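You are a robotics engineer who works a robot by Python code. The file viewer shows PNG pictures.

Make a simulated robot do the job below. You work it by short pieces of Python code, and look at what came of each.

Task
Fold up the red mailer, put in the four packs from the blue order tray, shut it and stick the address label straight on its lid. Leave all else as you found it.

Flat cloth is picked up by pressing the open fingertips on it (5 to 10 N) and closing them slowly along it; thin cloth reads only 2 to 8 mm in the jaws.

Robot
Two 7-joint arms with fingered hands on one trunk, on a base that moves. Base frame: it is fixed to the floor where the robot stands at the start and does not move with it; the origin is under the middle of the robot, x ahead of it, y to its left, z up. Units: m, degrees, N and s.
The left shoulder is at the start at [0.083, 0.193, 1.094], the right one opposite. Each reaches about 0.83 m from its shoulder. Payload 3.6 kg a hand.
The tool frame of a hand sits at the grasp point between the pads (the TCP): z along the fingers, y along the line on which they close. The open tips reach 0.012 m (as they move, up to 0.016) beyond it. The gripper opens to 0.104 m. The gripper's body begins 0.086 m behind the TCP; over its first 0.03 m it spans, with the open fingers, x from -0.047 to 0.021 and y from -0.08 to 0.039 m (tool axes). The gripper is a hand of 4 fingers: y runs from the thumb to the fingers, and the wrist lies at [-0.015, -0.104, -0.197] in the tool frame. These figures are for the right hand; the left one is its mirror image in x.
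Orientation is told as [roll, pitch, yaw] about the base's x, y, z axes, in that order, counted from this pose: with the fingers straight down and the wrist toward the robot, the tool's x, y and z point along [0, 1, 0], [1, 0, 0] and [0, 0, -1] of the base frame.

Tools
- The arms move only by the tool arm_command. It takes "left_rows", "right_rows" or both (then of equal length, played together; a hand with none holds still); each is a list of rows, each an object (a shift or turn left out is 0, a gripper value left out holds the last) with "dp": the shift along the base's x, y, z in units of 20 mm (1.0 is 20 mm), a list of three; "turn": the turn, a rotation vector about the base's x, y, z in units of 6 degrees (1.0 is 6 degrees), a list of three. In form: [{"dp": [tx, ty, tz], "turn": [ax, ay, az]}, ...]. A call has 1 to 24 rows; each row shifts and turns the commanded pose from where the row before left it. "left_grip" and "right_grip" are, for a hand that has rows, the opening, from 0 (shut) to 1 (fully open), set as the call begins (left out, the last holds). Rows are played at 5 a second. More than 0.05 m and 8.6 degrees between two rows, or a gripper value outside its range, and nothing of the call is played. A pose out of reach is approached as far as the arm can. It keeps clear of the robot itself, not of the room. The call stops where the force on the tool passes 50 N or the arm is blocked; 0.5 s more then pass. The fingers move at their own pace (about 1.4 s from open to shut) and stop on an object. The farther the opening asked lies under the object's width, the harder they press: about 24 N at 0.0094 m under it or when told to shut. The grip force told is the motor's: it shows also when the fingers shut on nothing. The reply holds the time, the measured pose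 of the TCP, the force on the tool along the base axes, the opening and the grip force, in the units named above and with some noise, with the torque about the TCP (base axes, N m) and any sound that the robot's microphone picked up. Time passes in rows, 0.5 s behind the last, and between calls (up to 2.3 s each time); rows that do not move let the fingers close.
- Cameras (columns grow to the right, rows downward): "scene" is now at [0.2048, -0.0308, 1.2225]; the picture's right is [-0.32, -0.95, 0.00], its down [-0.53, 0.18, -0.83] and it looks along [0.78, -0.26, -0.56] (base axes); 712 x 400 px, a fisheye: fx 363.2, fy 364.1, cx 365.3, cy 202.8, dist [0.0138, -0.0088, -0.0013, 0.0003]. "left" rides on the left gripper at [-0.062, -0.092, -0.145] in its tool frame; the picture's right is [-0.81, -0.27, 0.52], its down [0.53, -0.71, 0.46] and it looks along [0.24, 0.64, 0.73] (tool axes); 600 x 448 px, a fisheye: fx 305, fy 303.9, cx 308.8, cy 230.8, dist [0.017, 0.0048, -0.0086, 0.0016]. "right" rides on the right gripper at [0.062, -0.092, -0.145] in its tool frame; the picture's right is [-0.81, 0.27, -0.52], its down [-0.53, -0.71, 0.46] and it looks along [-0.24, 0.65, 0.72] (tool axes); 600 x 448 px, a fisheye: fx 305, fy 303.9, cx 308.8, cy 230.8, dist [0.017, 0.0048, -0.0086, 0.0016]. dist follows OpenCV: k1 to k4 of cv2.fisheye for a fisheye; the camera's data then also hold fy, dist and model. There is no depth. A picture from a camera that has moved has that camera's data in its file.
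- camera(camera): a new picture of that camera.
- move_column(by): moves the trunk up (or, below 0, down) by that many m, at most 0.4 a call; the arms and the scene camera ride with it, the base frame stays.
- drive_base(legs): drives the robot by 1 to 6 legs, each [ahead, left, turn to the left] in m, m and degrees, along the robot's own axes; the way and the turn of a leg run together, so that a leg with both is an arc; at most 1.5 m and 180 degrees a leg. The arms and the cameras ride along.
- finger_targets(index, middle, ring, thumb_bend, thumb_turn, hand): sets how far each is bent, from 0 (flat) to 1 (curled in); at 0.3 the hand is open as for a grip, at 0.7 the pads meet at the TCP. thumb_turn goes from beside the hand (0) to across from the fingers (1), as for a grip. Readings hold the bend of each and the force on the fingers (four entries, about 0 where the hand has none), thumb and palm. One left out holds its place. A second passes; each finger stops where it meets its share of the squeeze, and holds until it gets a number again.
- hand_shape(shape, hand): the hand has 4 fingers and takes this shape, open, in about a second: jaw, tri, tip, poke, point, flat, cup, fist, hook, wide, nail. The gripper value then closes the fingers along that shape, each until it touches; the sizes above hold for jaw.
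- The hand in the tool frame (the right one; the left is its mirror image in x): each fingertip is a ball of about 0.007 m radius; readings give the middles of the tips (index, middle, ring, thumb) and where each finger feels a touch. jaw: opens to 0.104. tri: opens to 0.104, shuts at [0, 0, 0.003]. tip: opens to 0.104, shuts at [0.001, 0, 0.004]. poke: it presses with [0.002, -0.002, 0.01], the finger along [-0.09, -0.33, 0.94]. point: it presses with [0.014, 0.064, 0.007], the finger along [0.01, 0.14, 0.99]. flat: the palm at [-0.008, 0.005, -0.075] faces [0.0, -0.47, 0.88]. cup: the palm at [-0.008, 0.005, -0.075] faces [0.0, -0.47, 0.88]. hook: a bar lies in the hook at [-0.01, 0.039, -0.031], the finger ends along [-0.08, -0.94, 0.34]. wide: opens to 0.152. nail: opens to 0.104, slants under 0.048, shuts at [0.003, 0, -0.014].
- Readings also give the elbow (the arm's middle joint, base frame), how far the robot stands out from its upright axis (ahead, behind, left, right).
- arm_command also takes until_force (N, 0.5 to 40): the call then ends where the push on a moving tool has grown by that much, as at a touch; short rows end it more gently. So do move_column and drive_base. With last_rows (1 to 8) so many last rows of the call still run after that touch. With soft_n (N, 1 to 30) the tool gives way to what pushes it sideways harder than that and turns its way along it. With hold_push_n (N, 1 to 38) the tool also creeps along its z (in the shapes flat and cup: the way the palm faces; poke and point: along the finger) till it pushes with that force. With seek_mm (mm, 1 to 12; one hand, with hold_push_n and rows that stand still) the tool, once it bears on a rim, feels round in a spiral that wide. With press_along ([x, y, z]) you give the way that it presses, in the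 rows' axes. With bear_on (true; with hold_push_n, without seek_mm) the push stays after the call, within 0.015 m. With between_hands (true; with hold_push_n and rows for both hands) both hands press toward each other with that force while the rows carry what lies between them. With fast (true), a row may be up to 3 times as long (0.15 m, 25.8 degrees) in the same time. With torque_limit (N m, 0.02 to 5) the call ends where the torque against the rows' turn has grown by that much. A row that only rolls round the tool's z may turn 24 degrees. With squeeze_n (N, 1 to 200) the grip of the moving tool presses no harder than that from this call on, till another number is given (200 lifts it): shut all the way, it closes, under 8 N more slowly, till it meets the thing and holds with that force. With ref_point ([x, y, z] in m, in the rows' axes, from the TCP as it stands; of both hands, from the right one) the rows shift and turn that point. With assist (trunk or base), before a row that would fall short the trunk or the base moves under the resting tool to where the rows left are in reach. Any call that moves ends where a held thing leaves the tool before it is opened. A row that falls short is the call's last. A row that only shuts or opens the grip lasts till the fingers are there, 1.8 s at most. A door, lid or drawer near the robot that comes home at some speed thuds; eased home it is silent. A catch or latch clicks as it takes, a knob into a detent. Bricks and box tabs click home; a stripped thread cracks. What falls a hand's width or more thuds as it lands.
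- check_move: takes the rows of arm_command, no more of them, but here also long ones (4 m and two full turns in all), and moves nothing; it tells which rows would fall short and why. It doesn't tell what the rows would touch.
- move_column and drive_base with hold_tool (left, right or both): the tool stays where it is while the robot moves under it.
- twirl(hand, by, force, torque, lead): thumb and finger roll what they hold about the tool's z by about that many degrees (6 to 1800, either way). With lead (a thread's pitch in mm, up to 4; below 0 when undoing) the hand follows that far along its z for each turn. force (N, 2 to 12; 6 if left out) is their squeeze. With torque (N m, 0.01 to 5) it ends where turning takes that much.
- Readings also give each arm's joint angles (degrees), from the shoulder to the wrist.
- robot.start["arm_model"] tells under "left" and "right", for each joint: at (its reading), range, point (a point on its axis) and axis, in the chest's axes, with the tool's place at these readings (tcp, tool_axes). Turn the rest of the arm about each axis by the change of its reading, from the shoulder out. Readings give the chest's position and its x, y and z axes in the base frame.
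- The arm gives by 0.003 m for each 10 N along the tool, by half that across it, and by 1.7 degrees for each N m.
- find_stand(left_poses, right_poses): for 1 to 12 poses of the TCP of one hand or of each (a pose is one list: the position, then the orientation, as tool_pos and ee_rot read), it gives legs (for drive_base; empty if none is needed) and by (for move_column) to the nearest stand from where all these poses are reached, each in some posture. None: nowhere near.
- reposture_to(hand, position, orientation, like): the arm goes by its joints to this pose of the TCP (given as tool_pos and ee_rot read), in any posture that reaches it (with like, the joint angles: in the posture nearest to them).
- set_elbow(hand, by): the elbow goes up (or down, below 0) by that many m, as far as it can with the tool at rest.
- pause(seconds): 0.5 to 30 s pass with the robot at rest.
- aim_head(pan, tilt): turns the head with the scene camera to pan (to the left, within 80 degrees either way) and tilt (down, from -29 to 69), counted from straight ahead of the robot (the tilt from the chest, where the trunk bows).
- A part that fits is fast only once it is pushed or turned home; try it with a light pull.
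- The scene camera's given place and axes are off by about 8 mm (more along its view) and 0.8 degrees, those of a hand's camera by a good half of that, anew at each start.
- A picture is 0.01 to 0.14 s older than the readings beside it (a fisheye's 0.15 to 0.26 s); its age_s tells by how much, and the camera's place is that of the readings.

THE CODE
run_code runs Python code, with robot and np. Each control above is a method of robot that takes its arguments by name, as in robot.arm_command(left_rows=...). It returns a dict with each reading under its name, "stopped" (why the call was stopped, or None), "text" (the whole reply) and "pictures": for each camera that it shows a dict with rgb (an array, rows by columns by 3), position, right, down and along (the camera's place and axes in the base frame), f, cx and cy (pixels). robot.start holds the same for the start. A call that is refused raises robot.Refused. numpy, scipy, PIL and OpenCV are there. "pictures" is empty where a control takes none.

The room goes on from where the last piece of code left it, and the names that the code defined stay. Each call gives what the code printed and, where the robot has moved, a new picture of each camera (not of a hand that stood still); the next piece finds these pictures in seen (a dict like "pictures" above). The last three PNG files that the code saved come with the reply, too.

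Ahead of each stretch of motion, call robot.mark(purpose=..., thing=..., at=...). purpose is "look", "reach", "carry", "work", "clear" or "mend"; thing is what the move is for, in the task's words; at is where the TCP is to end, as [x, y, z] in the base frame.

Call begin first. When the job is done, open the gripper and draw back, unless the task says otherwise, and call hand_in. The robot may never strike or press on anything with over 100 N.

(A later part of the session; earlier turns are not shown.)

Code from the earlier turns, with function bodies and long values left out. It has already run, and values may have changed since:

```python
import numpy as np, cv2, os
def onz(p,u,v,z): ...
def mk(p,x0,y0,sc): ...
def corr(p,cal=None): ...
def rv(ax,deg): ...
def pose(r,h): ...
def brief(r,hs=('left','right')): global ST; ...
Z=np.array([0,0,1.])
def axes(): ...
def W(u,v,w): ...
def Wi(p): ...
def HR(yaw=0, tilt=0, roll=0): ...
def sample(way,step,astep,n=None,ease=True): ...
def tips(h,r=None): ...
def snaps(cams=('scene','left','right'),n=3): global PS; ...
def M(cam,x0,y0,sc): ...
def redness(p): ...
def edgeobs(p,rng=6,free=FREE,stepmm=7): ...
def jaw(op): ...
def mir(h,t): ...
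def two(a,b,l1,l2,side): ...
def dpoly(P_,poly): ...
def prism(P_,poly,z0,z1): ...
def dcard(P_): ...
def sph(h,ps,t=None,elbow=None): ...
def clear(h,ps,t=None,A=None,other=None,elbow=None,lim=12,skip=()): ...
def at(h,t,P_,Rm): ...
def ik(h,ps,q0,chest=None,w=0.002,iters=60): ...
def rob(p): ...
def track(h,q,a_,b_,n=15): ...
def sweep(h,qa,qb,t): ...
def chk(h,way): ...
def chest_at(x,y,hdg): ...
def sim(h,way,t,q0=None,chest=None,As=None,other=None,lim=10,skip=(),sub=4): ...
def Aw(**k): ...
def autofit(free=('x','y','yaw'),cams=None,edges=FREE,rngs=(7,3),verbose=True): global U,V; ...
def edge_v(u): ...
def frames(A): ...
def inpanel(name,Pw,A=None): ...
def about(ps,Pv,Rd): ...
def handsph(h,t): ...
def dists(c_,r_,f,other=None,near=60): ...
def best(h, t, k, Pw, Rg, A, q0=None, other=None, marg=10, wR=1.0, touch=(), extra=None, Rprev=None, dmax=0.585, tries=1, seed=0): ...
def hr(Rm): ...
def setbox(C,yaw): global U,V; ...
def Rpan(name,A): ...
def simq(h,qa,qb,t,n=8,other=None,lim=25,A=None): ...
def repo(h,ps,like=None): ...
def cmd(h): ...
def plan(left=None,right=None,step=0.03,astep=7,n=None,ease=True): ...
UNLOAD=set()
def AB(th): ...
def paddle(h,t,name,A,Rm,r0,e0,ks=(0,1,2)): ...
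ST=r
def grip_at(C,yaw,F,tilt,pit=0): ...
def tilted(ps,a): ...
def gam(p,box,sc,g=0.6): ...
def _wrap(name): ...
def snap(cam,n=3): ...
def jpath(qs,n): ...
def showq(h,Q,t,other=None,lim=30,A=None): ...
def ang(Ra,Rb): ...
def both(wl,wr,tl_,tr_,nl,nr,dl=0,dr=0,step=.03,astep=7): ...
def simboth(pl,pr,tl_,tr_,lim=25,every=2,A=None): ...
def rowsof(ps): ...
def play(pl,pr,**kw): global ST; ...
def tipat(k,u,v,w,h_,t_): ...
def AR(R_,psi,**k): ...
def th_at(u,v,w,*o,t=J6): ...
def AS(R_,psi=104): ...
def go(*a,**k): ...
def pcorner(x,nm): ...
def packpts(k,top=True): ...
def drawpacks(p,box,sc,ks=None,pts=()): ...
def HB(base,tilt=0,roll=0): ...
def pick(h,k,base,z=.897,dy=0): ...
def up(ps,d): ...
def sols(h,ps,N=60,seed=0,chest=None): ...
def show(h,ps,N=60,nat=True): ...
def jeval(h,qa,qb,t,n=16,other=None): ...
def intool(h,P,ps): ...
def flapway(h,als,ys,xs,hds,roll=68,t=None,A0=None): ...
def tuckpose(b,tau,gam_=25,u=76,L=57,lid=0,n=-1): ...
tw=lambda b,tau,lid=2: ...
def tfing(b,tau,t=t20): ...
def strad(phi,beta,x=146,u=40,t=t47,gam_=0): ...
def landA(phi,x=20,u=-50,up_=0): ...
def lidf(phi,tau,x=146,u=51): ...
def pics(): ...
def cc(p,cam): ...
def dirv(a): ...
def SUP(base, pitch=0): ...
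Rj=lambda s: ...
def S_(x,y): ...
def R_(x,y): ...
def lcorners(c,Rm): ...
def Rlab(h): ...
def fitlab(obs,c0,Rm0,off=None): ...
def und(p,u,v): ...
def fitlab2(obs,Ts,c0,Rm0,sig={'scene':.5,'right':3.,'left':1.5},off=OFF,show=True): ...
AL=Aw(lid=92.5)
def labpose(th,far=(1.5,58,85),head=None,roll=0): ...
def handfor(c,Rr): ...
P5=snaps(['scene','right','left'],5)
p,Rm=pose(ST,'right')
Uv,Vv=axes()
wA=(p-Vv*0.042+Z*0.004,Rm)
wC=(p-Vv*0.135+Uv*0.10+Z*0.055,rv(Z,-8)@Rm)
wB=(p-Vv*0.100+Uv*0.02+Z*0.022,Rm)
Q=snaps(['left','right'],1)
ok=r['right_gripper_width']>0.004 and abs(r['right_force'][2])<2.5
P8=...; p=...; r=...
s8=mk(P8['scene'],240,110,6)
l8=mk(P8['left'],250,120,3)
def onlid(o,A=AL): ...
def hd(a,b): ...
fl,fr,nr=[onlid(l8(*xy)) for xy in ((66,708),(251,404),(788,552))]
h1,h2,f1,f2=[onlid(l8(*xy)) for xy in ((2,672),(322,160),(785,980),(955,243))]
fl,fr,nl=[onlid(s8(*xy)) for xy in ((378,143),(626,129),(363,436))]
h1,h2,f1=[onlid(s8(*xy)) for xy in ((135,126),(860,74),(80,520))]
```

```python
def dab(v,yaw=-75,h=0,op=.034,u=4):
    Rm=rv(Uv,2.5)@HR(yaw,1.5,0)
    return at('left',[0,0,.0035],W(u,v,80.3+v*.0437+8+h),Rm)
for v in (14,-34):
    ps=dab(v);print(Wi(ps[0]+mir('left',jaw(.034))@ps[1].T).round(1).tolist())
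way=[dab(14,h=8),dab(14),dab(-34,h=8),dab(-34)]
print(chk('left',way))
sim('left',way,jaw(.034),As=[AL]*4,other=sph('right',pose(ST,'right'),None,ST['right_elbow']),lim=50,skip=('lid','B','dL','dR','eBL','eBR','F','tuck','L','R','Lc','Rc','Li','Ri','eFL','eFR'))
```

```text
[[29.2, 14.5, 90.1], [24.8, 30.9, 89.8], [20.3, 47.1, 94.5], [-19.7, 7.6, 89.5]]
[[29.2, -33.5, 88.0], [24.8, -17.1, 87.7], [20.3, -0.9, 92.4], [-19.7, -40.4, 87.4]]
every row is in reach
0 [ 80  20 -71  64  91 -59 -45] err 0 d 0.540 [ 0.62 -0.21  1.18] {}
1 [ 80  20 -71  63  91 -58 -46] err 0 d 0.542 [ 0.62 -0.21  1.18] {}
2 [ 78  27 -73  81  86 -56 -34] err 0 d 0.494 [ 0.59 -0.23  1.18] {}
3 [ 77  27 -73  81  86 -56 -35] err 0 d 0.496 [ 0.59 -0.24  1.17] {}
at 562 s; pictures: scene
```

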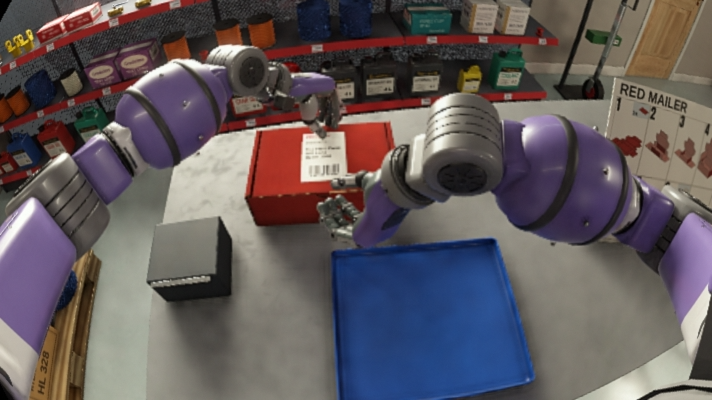

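```python
robot.mark(purpose='work',thing='address label',at=list(pose(ST,'left')[0]))
r=robot.arm_command(left_rows=[{'dp':[0,0,0]}]*5,hold_push_n=9,press_along=[0,0,-1]);brief(r,['left'])
print(Wi(tips('left')).round(1))
robot.mark(purpose='work',thing='address label',at=list(dab(18)[0]))
r=robot.arm_command(left_rows=[{'dp':[0,0,.35]},{'dp':[0,-.05,.45]}]);brief(r,['left'])
print(Wi(tips('left')).round(1))
if abs(r['left_force'][2])<1.8 and r['left_finger forces'][4]<0.5:
    r=go(left=[dab(22,h=12),dab(18,h=6)],n=6,left_grip=.034/.104)
    print(Wi(tips('left')).round(1))
    r=robot.arm_command(left_rows=[{'dp':[0,0,-.2]}]*4,until_force=7);brief(r,['left'])
    if r['stopped']:
        r=robot.arm_command(left_rows=[{'dp':[0,0,0]}]*5,hold_push_n=13,press_along=[0,0,-1]);brief(r,['left'])
        print(Wi(tips('left')).round(1))
P9=snaps(['scene','right','left'],2)
gam(P9['scene'],(240,110,415,240),6,1.0).save('/tmp/a.png')
gam(P9['right'],(0,90,320,400),3,0.9).save('/tmp/b.png')
```

```text
t 563.5 stopped None
left [0.8766, 0.1087, 0.9771] [-6.2, -7.8, 51.9] F [-0.8, -1.1, 10.3] T [-0.1, 0.15, 0.02] w 0.0139 0.1 jaw ff [0.1, 0.0, 0.0, 0.0, 10.2, 0.0]
   q [78.0, 20.3, -71.1, 65.6, 74.4, -44.6, -4.7] elbow [0.6228, -0.2182, 1.1721]
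  >> left_touch: [-, -, -, [0.0042, -0.0145, 0.0108]]
  >> left joints allow a turn about the tool's z of: [40.0, -110.0]
  >> stops so far: 1
[[23.5 60.2 92.9]
 [13.  72.6 91.5]
 [-1.9 83.4 93.3]
 [ 1.2 44.3 90.3]]
t 564.4 stopped None
left [0.8769, 0.1077, 0.9879] [-6.2, -7.8, 51.9] F [-0.2, -0.2, -0.7] T [-0.03, -0.01, 0.0] w 0.0132 0.0 jaw ff [0.0, 0.1, 0.0, 0.0, 0.1, 0.0]
   q [78.7, 21.1, -70.8, 67.7, 73.9, -45.8, -3.1] elbow [0.6183, -0.2181, 1.1738]
  >> left joints allow a turn about the tool's z of: [40.0, -110.0]
  >> stops so far: 1
[[ 23.7  59.1 103.7]
 [ 13.3  71.6 102.3]
 [ -1.7  82.4 104.1]
 [  1.8  41.5 100.7]]
t 566.0 stopped None
left [0.8727, 0.0706, 0.9801] [2.8, -2.4, 18.3] F [-0.3, 0.1, 0.4] T [-0.02, 0.0, 0.0] w 0.0338 0.1 jaw ff [0.1, 0.0, 0.1, 0.0, 0.1, 0.0]
   q [79.4, 19.3, -68.7, 63.4, 89.2, -59.5, -45.3] elbow [0.6232, -0.2131, 1.1811]
  >> left joints allow a turn about the tool's z of: [30.0, -160.0]
  >> stops so far: 1
[[ 29.   17.3  95.2]
 [ 24.5  33.7  95.5]
 [ 21.1  51.   99.9]
 [-19.3  10.9  94.3]]
t 567.3 stopped stopped in row 4 (left hand): the force on the tool changed by as much as was asked; the commanded pose now lies on the row's line, as far along as the tool got
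left [0.874, 0.0722, 0.975] [2.8, -2.3, 18.7] F [-0.2, 0.7, 1.1] T [-0.01, 0.01, 0.01] w 0.034 0.0 jaw ff [0.1, 0.0, 0.0, 0.1, 0.5, 0.0]
   q [79.0, 18.8, -68.6, 62.6, 89.0, -59.3, -45.8] elbow [0.6318, -0.2175, 1.1769]
  >> left_touch: [-, -, -, [-0.0025, -0.0284, 0.0116]]
  >> left joints allow a turn about the tool's z of: [30.0, -160.0]
  >> stops so far: 1
  >> stopped in row 4 (left hand): the force on the tool changed by as much as was asked; the commanded pose now lies on the row's line, as far along as the tool got
t 568.4 stopped None
left [0.8734, 0.0719, 0.975] [2.7, -1.9, 18.7] F [-0.7, -1.4, 13.0] T [-0.18, 0.37, 0.04] w 0.0348 0.1 jaw ff [0.1, 0.1, 0.0, 0.0, 13.2, 0.0]
   q [79.2, 18.3, -68.6, 61.7, 88.8, -59.5, -45.9] elbow [0.6311, -0.2124, 1.1747]
  >> left_touch: [-, -, -, [-0.0033, -0.0275, 0.0119]]
  >> left joints allow a turn about the tool's z of: [30.0, -160.0]
  >> stops so far: 1
[[ 29.7  18.7  89.9]
 [ 25.2  35.1  90.2]
 [ 21.6  52.4  94.6]
 [-20.   12.   89.2]]
at 568 s; pictures: scene, left, a.png, b.png
```

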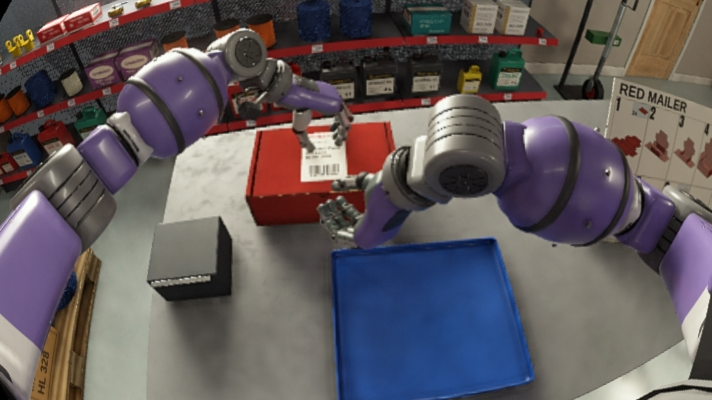

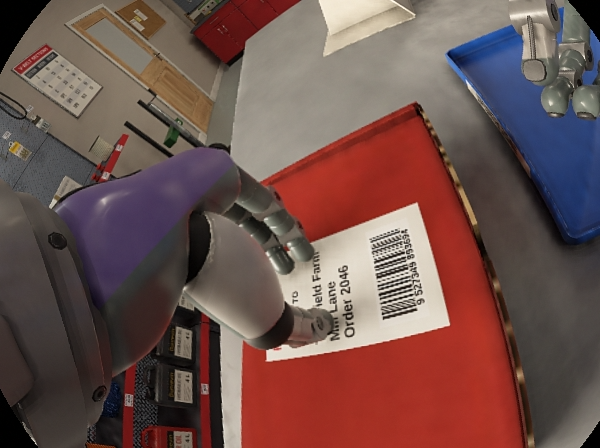

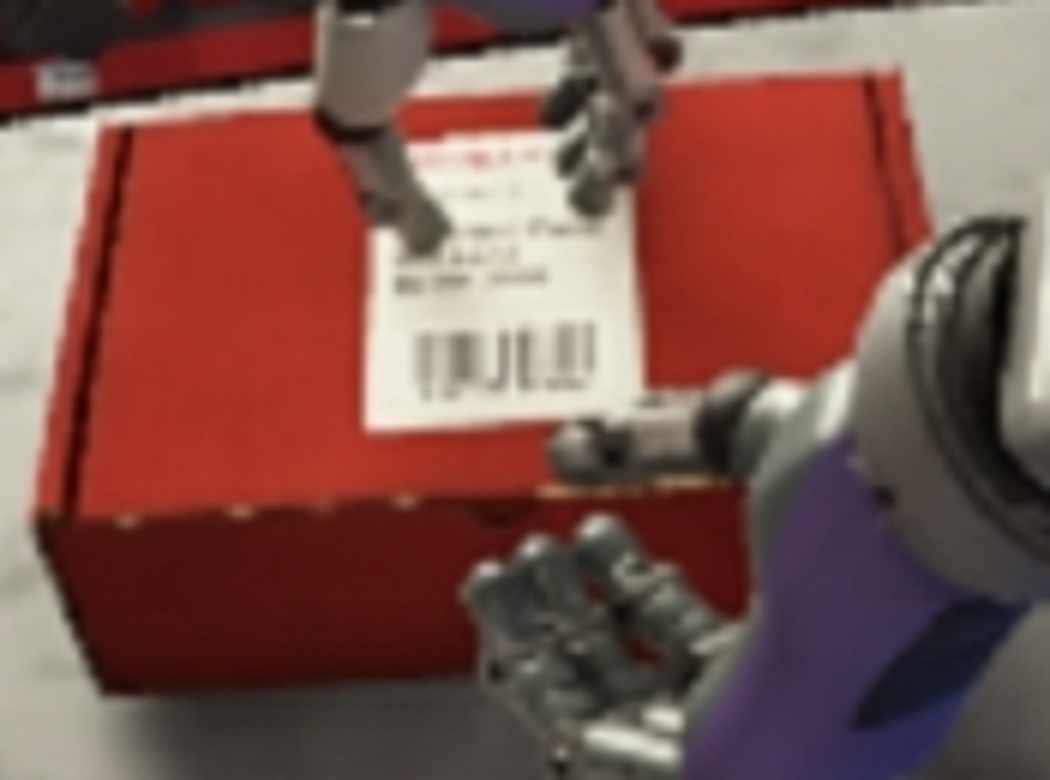

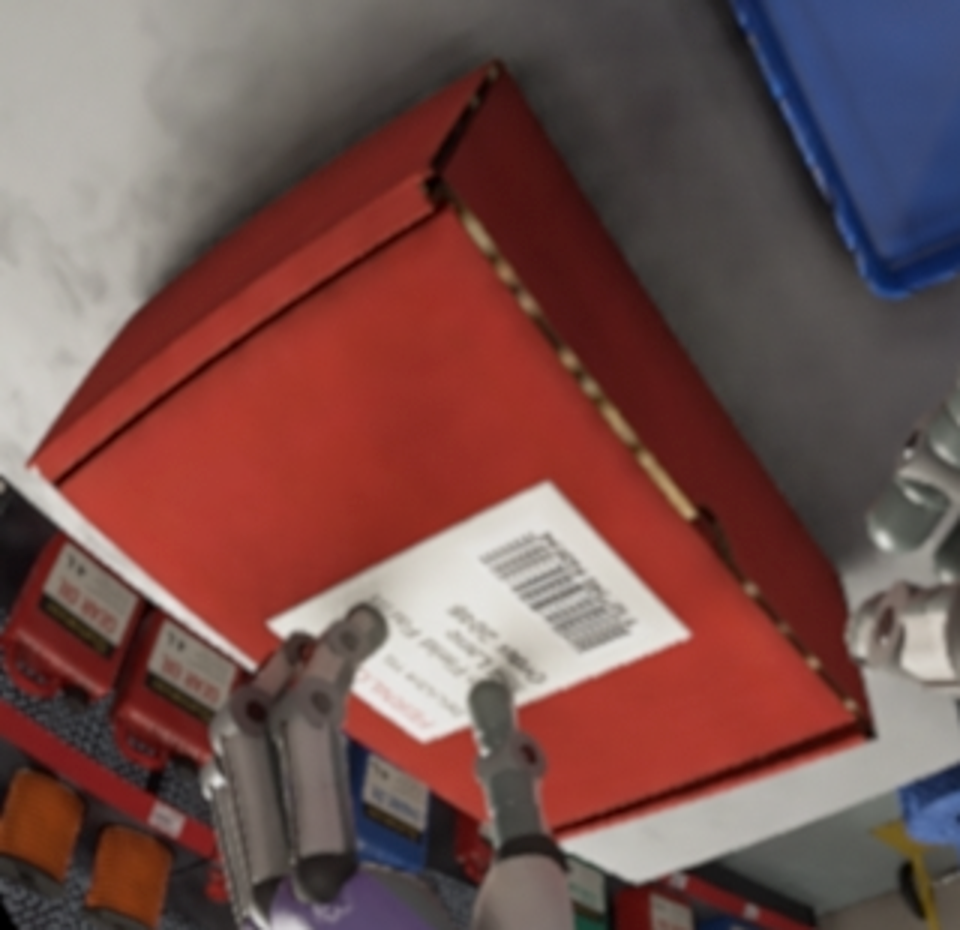

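```python
def dab2(v,h=0):
    Rm=rv(Uv,2.5)@HR(-75,-0.9,0)
    return at('left',[0,0,.0035],W(4,v,80.3+v*.0437+8+h),Rm)
robot.mark(purpose='work',thing='address label',at=list(dab2(-33)[0]))
UNLOAD.add('left')
pL,RL=pose(ST,'left')
r=go(left=[(pL+Z*0.009,RL),dab2(-5,h=13),dab2(-33,h=6)],n=7)
print(Wi(tips('left')).round(1))
r=robot.arm_command(left_rows=[{'dp':[0,0,-.17]}]*4,until_force=5);brief(r,['left'])
if r['stopped']:
    r=robot.arm_command(left_rows=[{'dp':[0,0,0]}]*6,hold_push_n=13,press_along=[0,0,-1]);brief(r,['left'])
    print(Wi(tips('left')).round(1))
P10=snaps(['scene','right','left'],2)
gam(P10['scene'],(240,110,415,240),6,1.0).save('/tmp/a.png')
gam(P10['right'],(0,90,320,400),3,0.9).save('/tmp/b.png')
```

```text
t 570.2 stopped None
left [0.8749, 0.0194, 0.9806] [2.5, 0.5, 18.3] F [-0.2, 0.5, 1.0] T [-0.01, 0.0, -0.03] w 0.0334 0.1 jaw ff [0.0, 0.1, 0.0, 0.0, 0.0, 0.1]
   q [77.4, 25.8, -70.5, 80.4, 82.8, -60.4, -32.5] elbow [0.5967, -0.2322, 1.1732]
  >> left joints allow a turn about the tool's z of: [60.0, -190.0]
  >> stops so far: 1
[[ 28.  -34.   94.5]
 [ 23.7 -17.6  94.8]
 [ 20.4  -0.2  99. ]
 [-21.7 -40.4  95.9]]
t 571.7 stopped stopped in row 4 (left hand): the force on the tool changed by as much as was asked; the commanded pose now lies on the row's line, as far along as the tool got
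left [0.8765, 0.0204, 0.9736] [2.4, 0.4, 18.3] F [0.3, -0.4, 2.8] T [-0.02, -0.05, 0.01] w 0.0328 0.1 jaw ff [1.8, 0.0, 0.1, 0.1, 0.1, 0.1]
   q [76.6, 25.5, -70.5, 79.9, 82.5, -59.9, -33.0] elbow [0.5963, -0.2349, 1.1674]
  >> left_touch: [[-0.0105, 0.0255, 0.012], -, -, -]
  >> left joints allow a turn about the tool's z of: [60.0, -190.0]
  >> stops so far: 1
  >> stopped in row 4 (left hand): the force on the tool changed by as much as was asked; the commanded pose now lies on the row's line, as far along as the tool got
t 573.4 stopped None
left [0.8765, 0.0202, 0.9737] [2.3, -0.2, 18.2] F [0.3, -1.1, 12.6] T [-0.01, -0.32, -0.06] w 0.0353 0.1 jaw ff [12.2, 0.1, 0.0, 0.0, 0.0, 0.0]
   q [76.2, 25.5, -70.1, 79.5, 82.9, -59.4, -33.8] elbow [0.593, -0.2338, 1.1682]
  >> left_touch: [[-0.0107, 0.0243, 0.0119], -, -, -]
  >> left joints allow a turn about the tool's z of: [60.0, -190.0]
  >> stops so far: 1
[[ 28.3 -33.3  87. ]
 [ 25.4 -17.   88.1]
 [ 22.1   0.4  92.3]
 [-17.2 -40.4  89.8]]
at 573 s; pictures: scene, left, a.png, b.png
```

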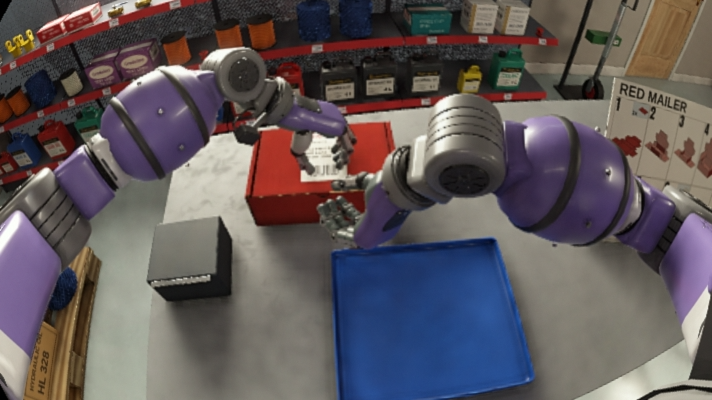

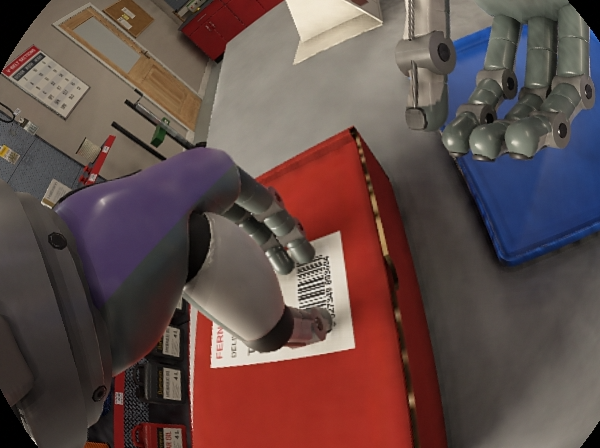

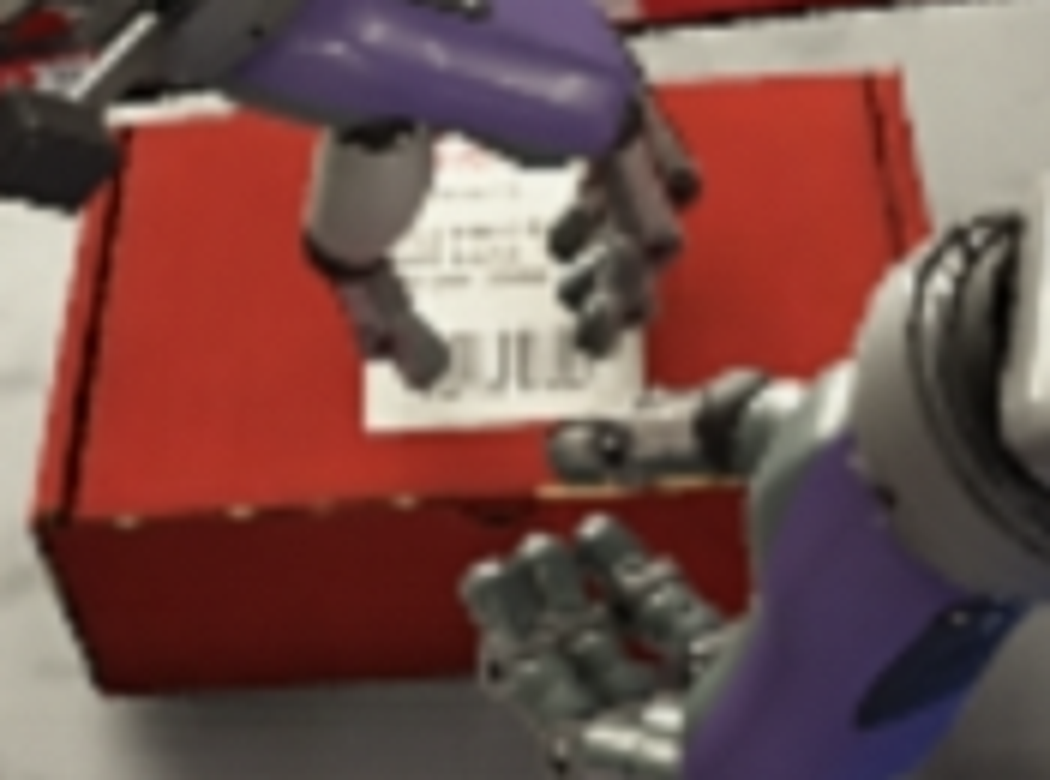

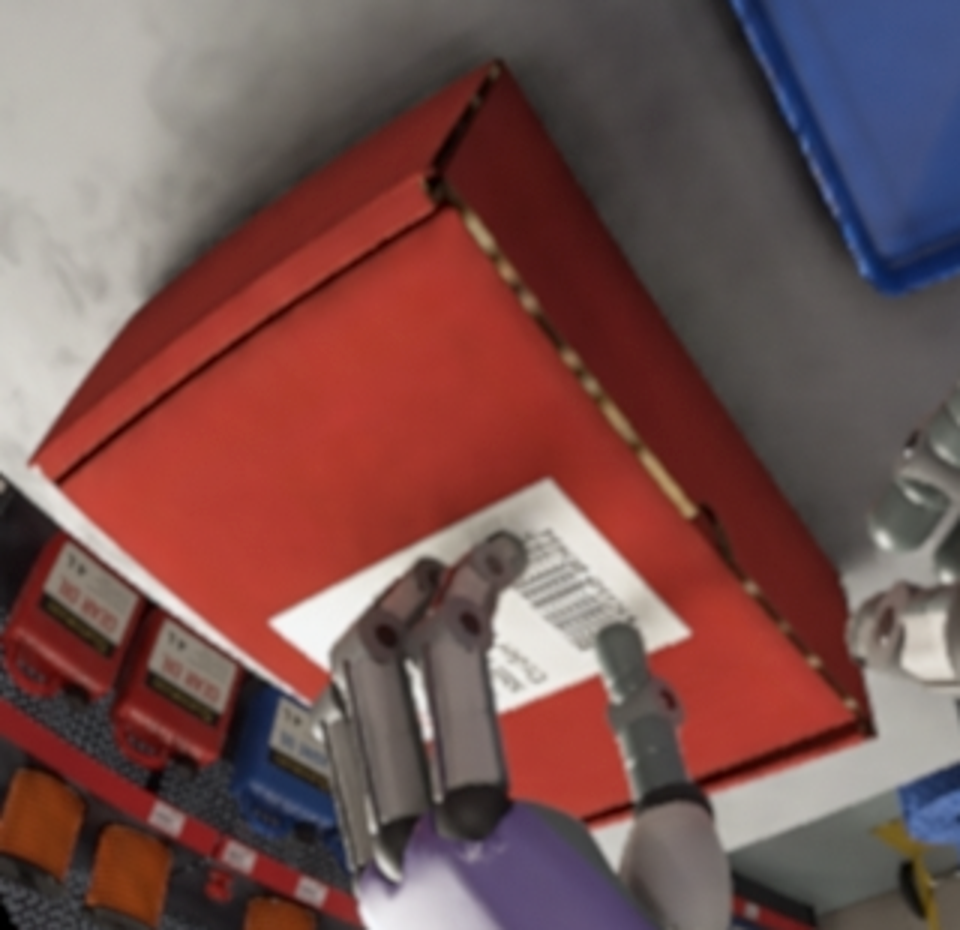

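```python
pL,RL=pose(ST,'left');pR,RR=pose(ST,'right')
wl1=(pL+Z*0.045-Uv*0.008,RL)
wl2=(W(-120,-70,230),RL)
wr2=(pR-Vv*0.045+Z*0.02-Uv*0.005,RR)
print(chk('left',[wl1,wl2]));print(chk('right',[wr2]))
sim('left',[wl1,wl2],jaw(.08),As=[AL]*2,other=sph('right',wr2,jaw(.08),ST['right_elbow']),lim=70)
sim('right',[wr2],jaw(.08),As=[AL],other=sph('left',wl2,jaw(.08),ST['left_elbow']),lim=90)
```

```text
every row is in reach
every row is in reach
0 [ 80  27 -69  83  85 -64 -31] err 0 d 0.488 [ 0.58 -0.23  1.19] {'th-F': 65, 't3-F': 56, 't0-F': 68, 't2-lid': 49, 'f1-lid': 55, 'f2-lid': 58, 'f0-lid': 56, 'th-lid': 58, 't3-lid': 47, 't1-lid': 45, 't0-lid': 46, 'th-tuck': 68, 't3-tuck': 58, 't0-tuck': 69}
1 [ 84  46 -61  96  97 -74 -34] err 0 d 0.446 [ 0.5  -0.28  1.23] {}
0 [  58   44  -63  140   51  -76 -122] err 0 d 0.260 [ 1.3  -0.25  1.13] {'t0-tray': 89}
at 573 s; pictures: scene
```

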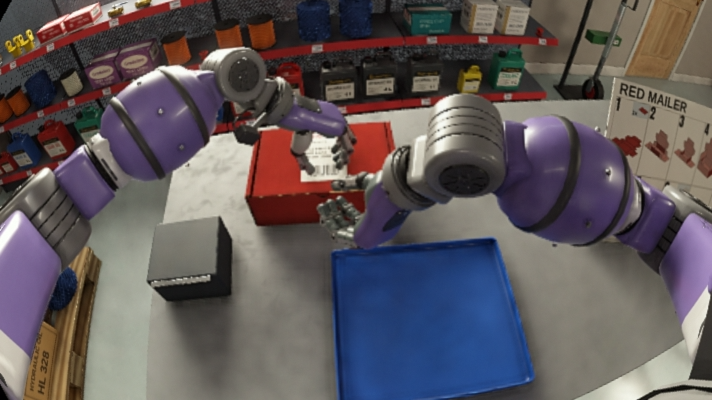

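```python
wl2=(W(-95,-50,235),RL)
wr2=(pR-Vv*0.038+Z*0.015-Uv*0.005,RR)
robot.mark(purpose='clear',thing='red mailer',at=list(wl2[0]))
UNLOAD.add('left')
r=go(left=[wl1],n=3,ease=False)
r=go(left=[wl2],right=[wr2],n=7,left_grip=0.9,right_grip=0.8,squeeze_n=200)
r=robot.pause(seconds=1.5);brief(r)
P11=snaps(['scene','right','left'],4)
gam(P11['scene'],(240,110,415,240),6,1.0).save('/tmp/a.png')
gam(P11['right'],(0,90,320,400),3,0.9).save('/tmp/b.png')
gam(P11['left'],(200,100,560,448),3,0.9).save('/tmp/c.png')
```

```text
t 574.5 stopped None
left [0.8661, 0.0182, 1.0185] [2.1, 0.3, 18.2] F [-0.6, 0.0, -0.2] T [0.02, -0.01, 0.01] w 0.0328 0.0 jaw ff [0.0, 0.0, 0.0, 0.0, 0.0, 0.0]
   q [79.9, 27.5, -68.0, 83.2, 84.6, -64.7, -30.8] elbow [0.5843, -0.2288, 1.1895]
  >> left joints allow a turn about the tool's z of: [70.0, -200.0]
  >> stops so far: 1
t 576.5 stopped None
left [0.7781, -0.0023, 1.1187] [2.1, -0.4, 18.2] F [-0.4, -0.1, -0.1] T [0.0, 0.02, 0.0] w 0.0923 0.0 jaw ff [0.0, 0.0, 0.0, 0.0, 0.0, 0.0]
   q [86.7, 40.5, -61.1, 90.6, 95.8, -75.3, -33.1] elbow [0.522, -0.2609, 1.2345]
right [0.9003, -0.1241, 1.0376] [-41.3, 60.6, -90.8] F [-0.1, -0.1, 0.2] T [0.02, 0.0, 0.02] w 0.0847 0.0 jaw ff [0.1, 0.0, 0.0, 0.0, 0.1, 0.0]
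   q [58.3, 44.4, -62.8, 138.7, 51.0, -75.2, -123.2] elbow [1.2957, -0.2461, 1.13]
  >> left joints allow a turn about the tool's z of: [130.0, -220.0]
  >> right joints allow a turn about the tool's z of: [180.0, -100.0]
  >> stops so far: 1
t 578.0 stopped None
left [0.778, -0.0023, 1.1184] [2.1, -0.4, 18.2] F [0.3, 0.1, 0.1] T [0.0, -0.02, -0.03] w 0.0923 0.1 jaw ff [0.0, 0.0, 0.1, 0.2, 0.1, 0.0]
   q [86.7, 40.5, -61.2, 90.5, 95.7, -75.3, -33.0] elbow [0.522, -0.2609, 1.2345]
right [0.9002, -0.124, 1.0375] [-41.3, 60.6, -90.8] F [-0.4, 0.2, -0.2] T [-0.02, 0.0, 0.04] w 0.0847 0.1 jaw ff [0.0, 0.1, 0.0, 0.1, 0.1, 0.1]
   q [58.3, 44.4, -62.8, 138.6, 51.0, -75.1, -123.3] elbow [1.2957, -0.2461, 1.13]
  >> stops so far: 1
at 578 s; pictures: scene, right, left, a.png, b.png, c.png
```

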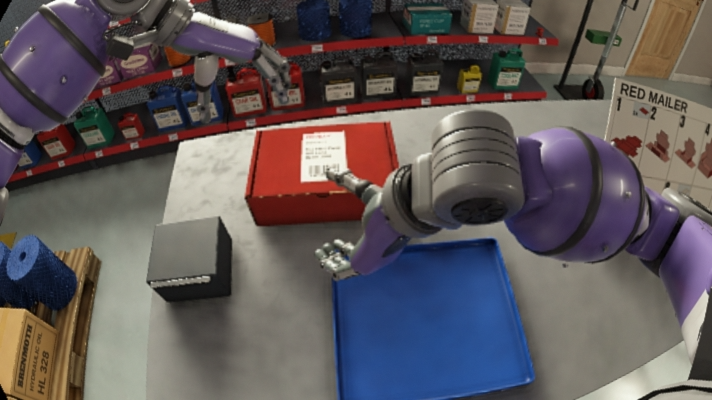

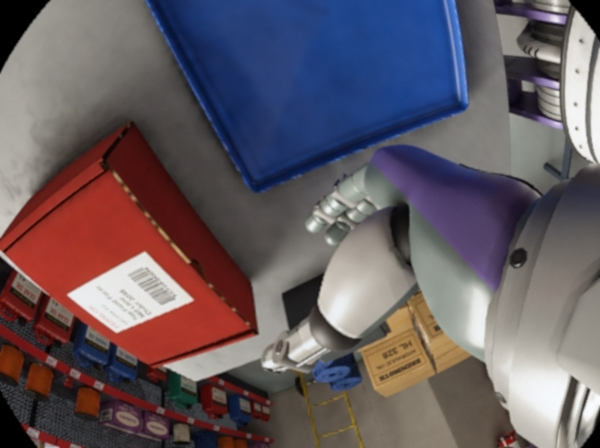

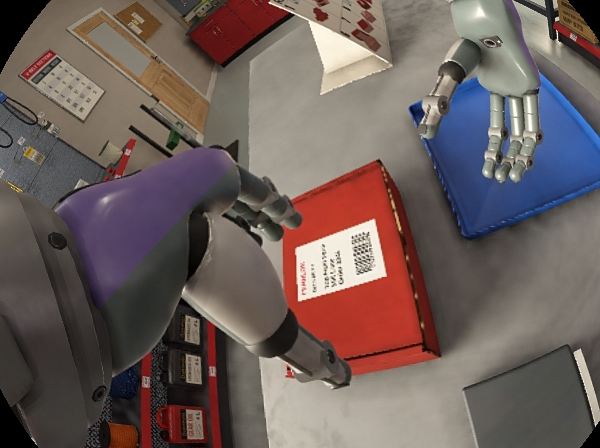

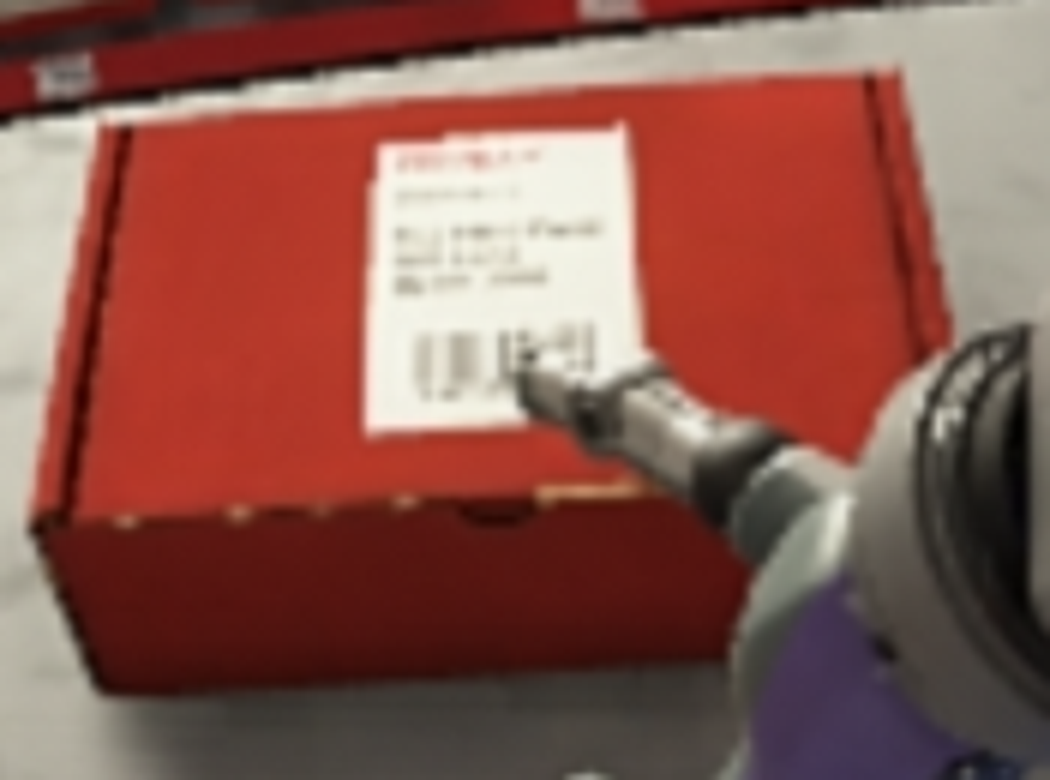

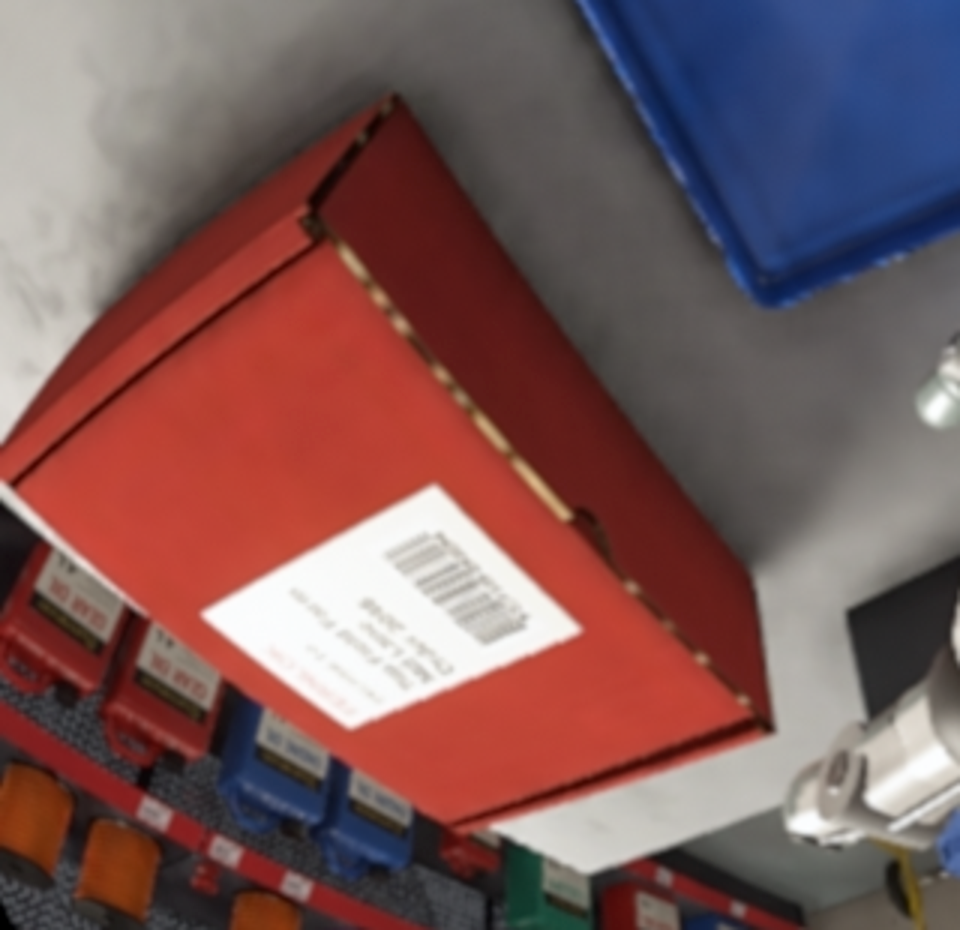

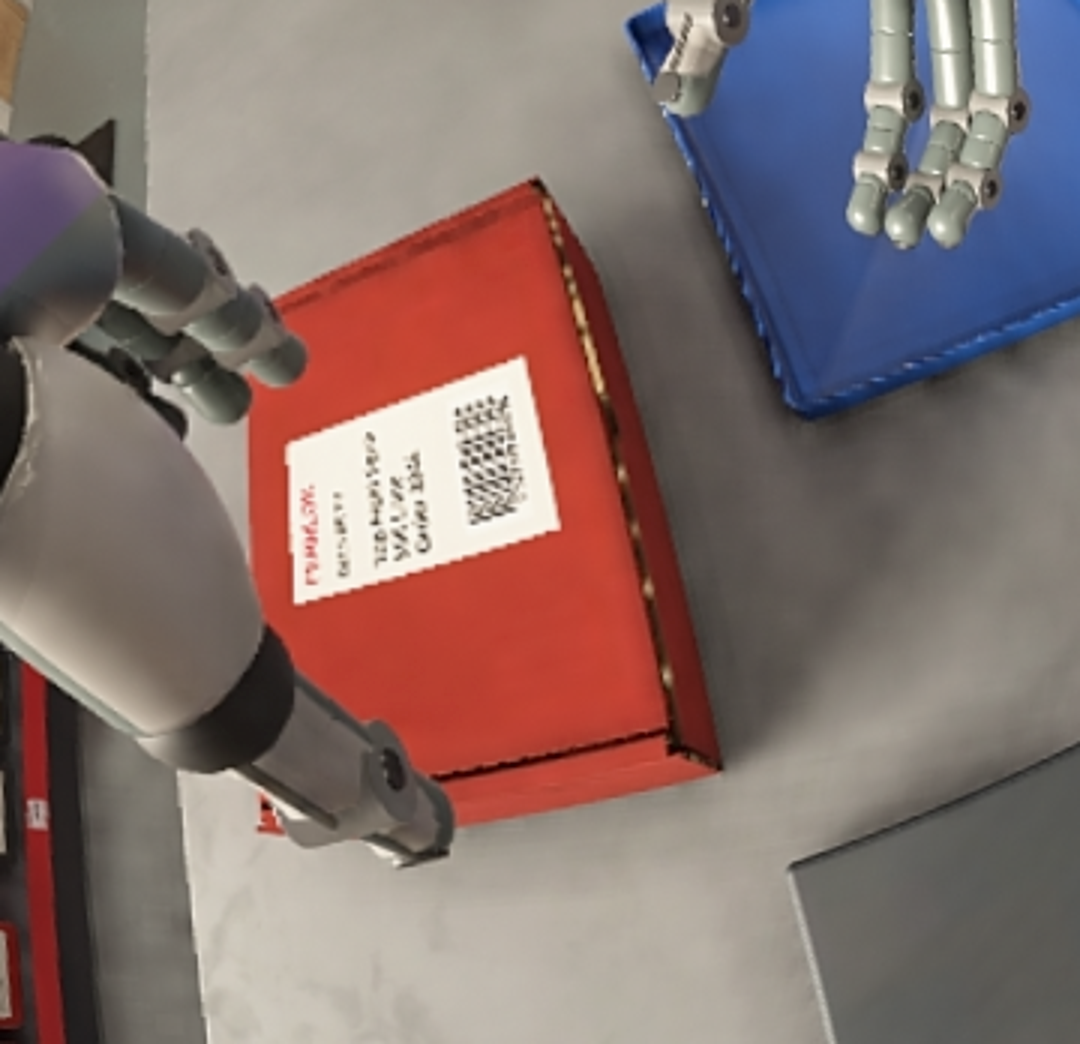

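```python
l11=mk(P11['left'],200,100,3)
fl,fr,nr,nl=[onlid(l11(*xy)) for xy in ((294,605),(286,444),(524,355),(560,528))]
a,b,c_=[onlid(l11(*xy)) for xy in ((667,728),(540,205),(432,775))]
print(fl,fr,nr,nl,'label far/near',hd(fl,fr),hd(nl,nr),'sides',hd(nl,fl),hd(nr,fr))
print(a,b,c_,'lid front',hd(a,b),'lid left',hd(a,c_))
print('right tips',Wi(tips('right')).round().tolist());print('left tips',Wi(tips('left')).round().tolist())
d=np.abs(P11['scene']['rgb'][215:305,145:235].astype(int)-P5['scene']['rgb'][215:305,145:235]).mean();print('dispenser patch diff',d)
```

```text
[-34.8  59.2  82.9] [41.7 58.8 82.9] [ 42.5 -55.4  77.9] [-34.5 -54.9  77.9] label far/near -0.3 -0.4 sides 90.2 90.4
[-114.7  -78.    76.9] [115.4 -78.9  76.9] [-113.5    6.5   80.6] lid front -0.2 lid left 89.2
right tips [[21.0, -197.0, 109.0], [7.0, -205.0, 114.0], [-3.0, -218.0, 122.0], [20.0, -153.0, 198.0]]
left tips [[-41.0, -42.0, 232.0], [-45.0, -26.0, 233.0], [-50.0, -9.0, 238.0], [-148.0, -64.0, 233.0]]
dispenser patch diff 2.641111111111111
at 578 s; pictures: none, as the robot has not moved
```

Request:
hand_in()

```text
Handed in.
```

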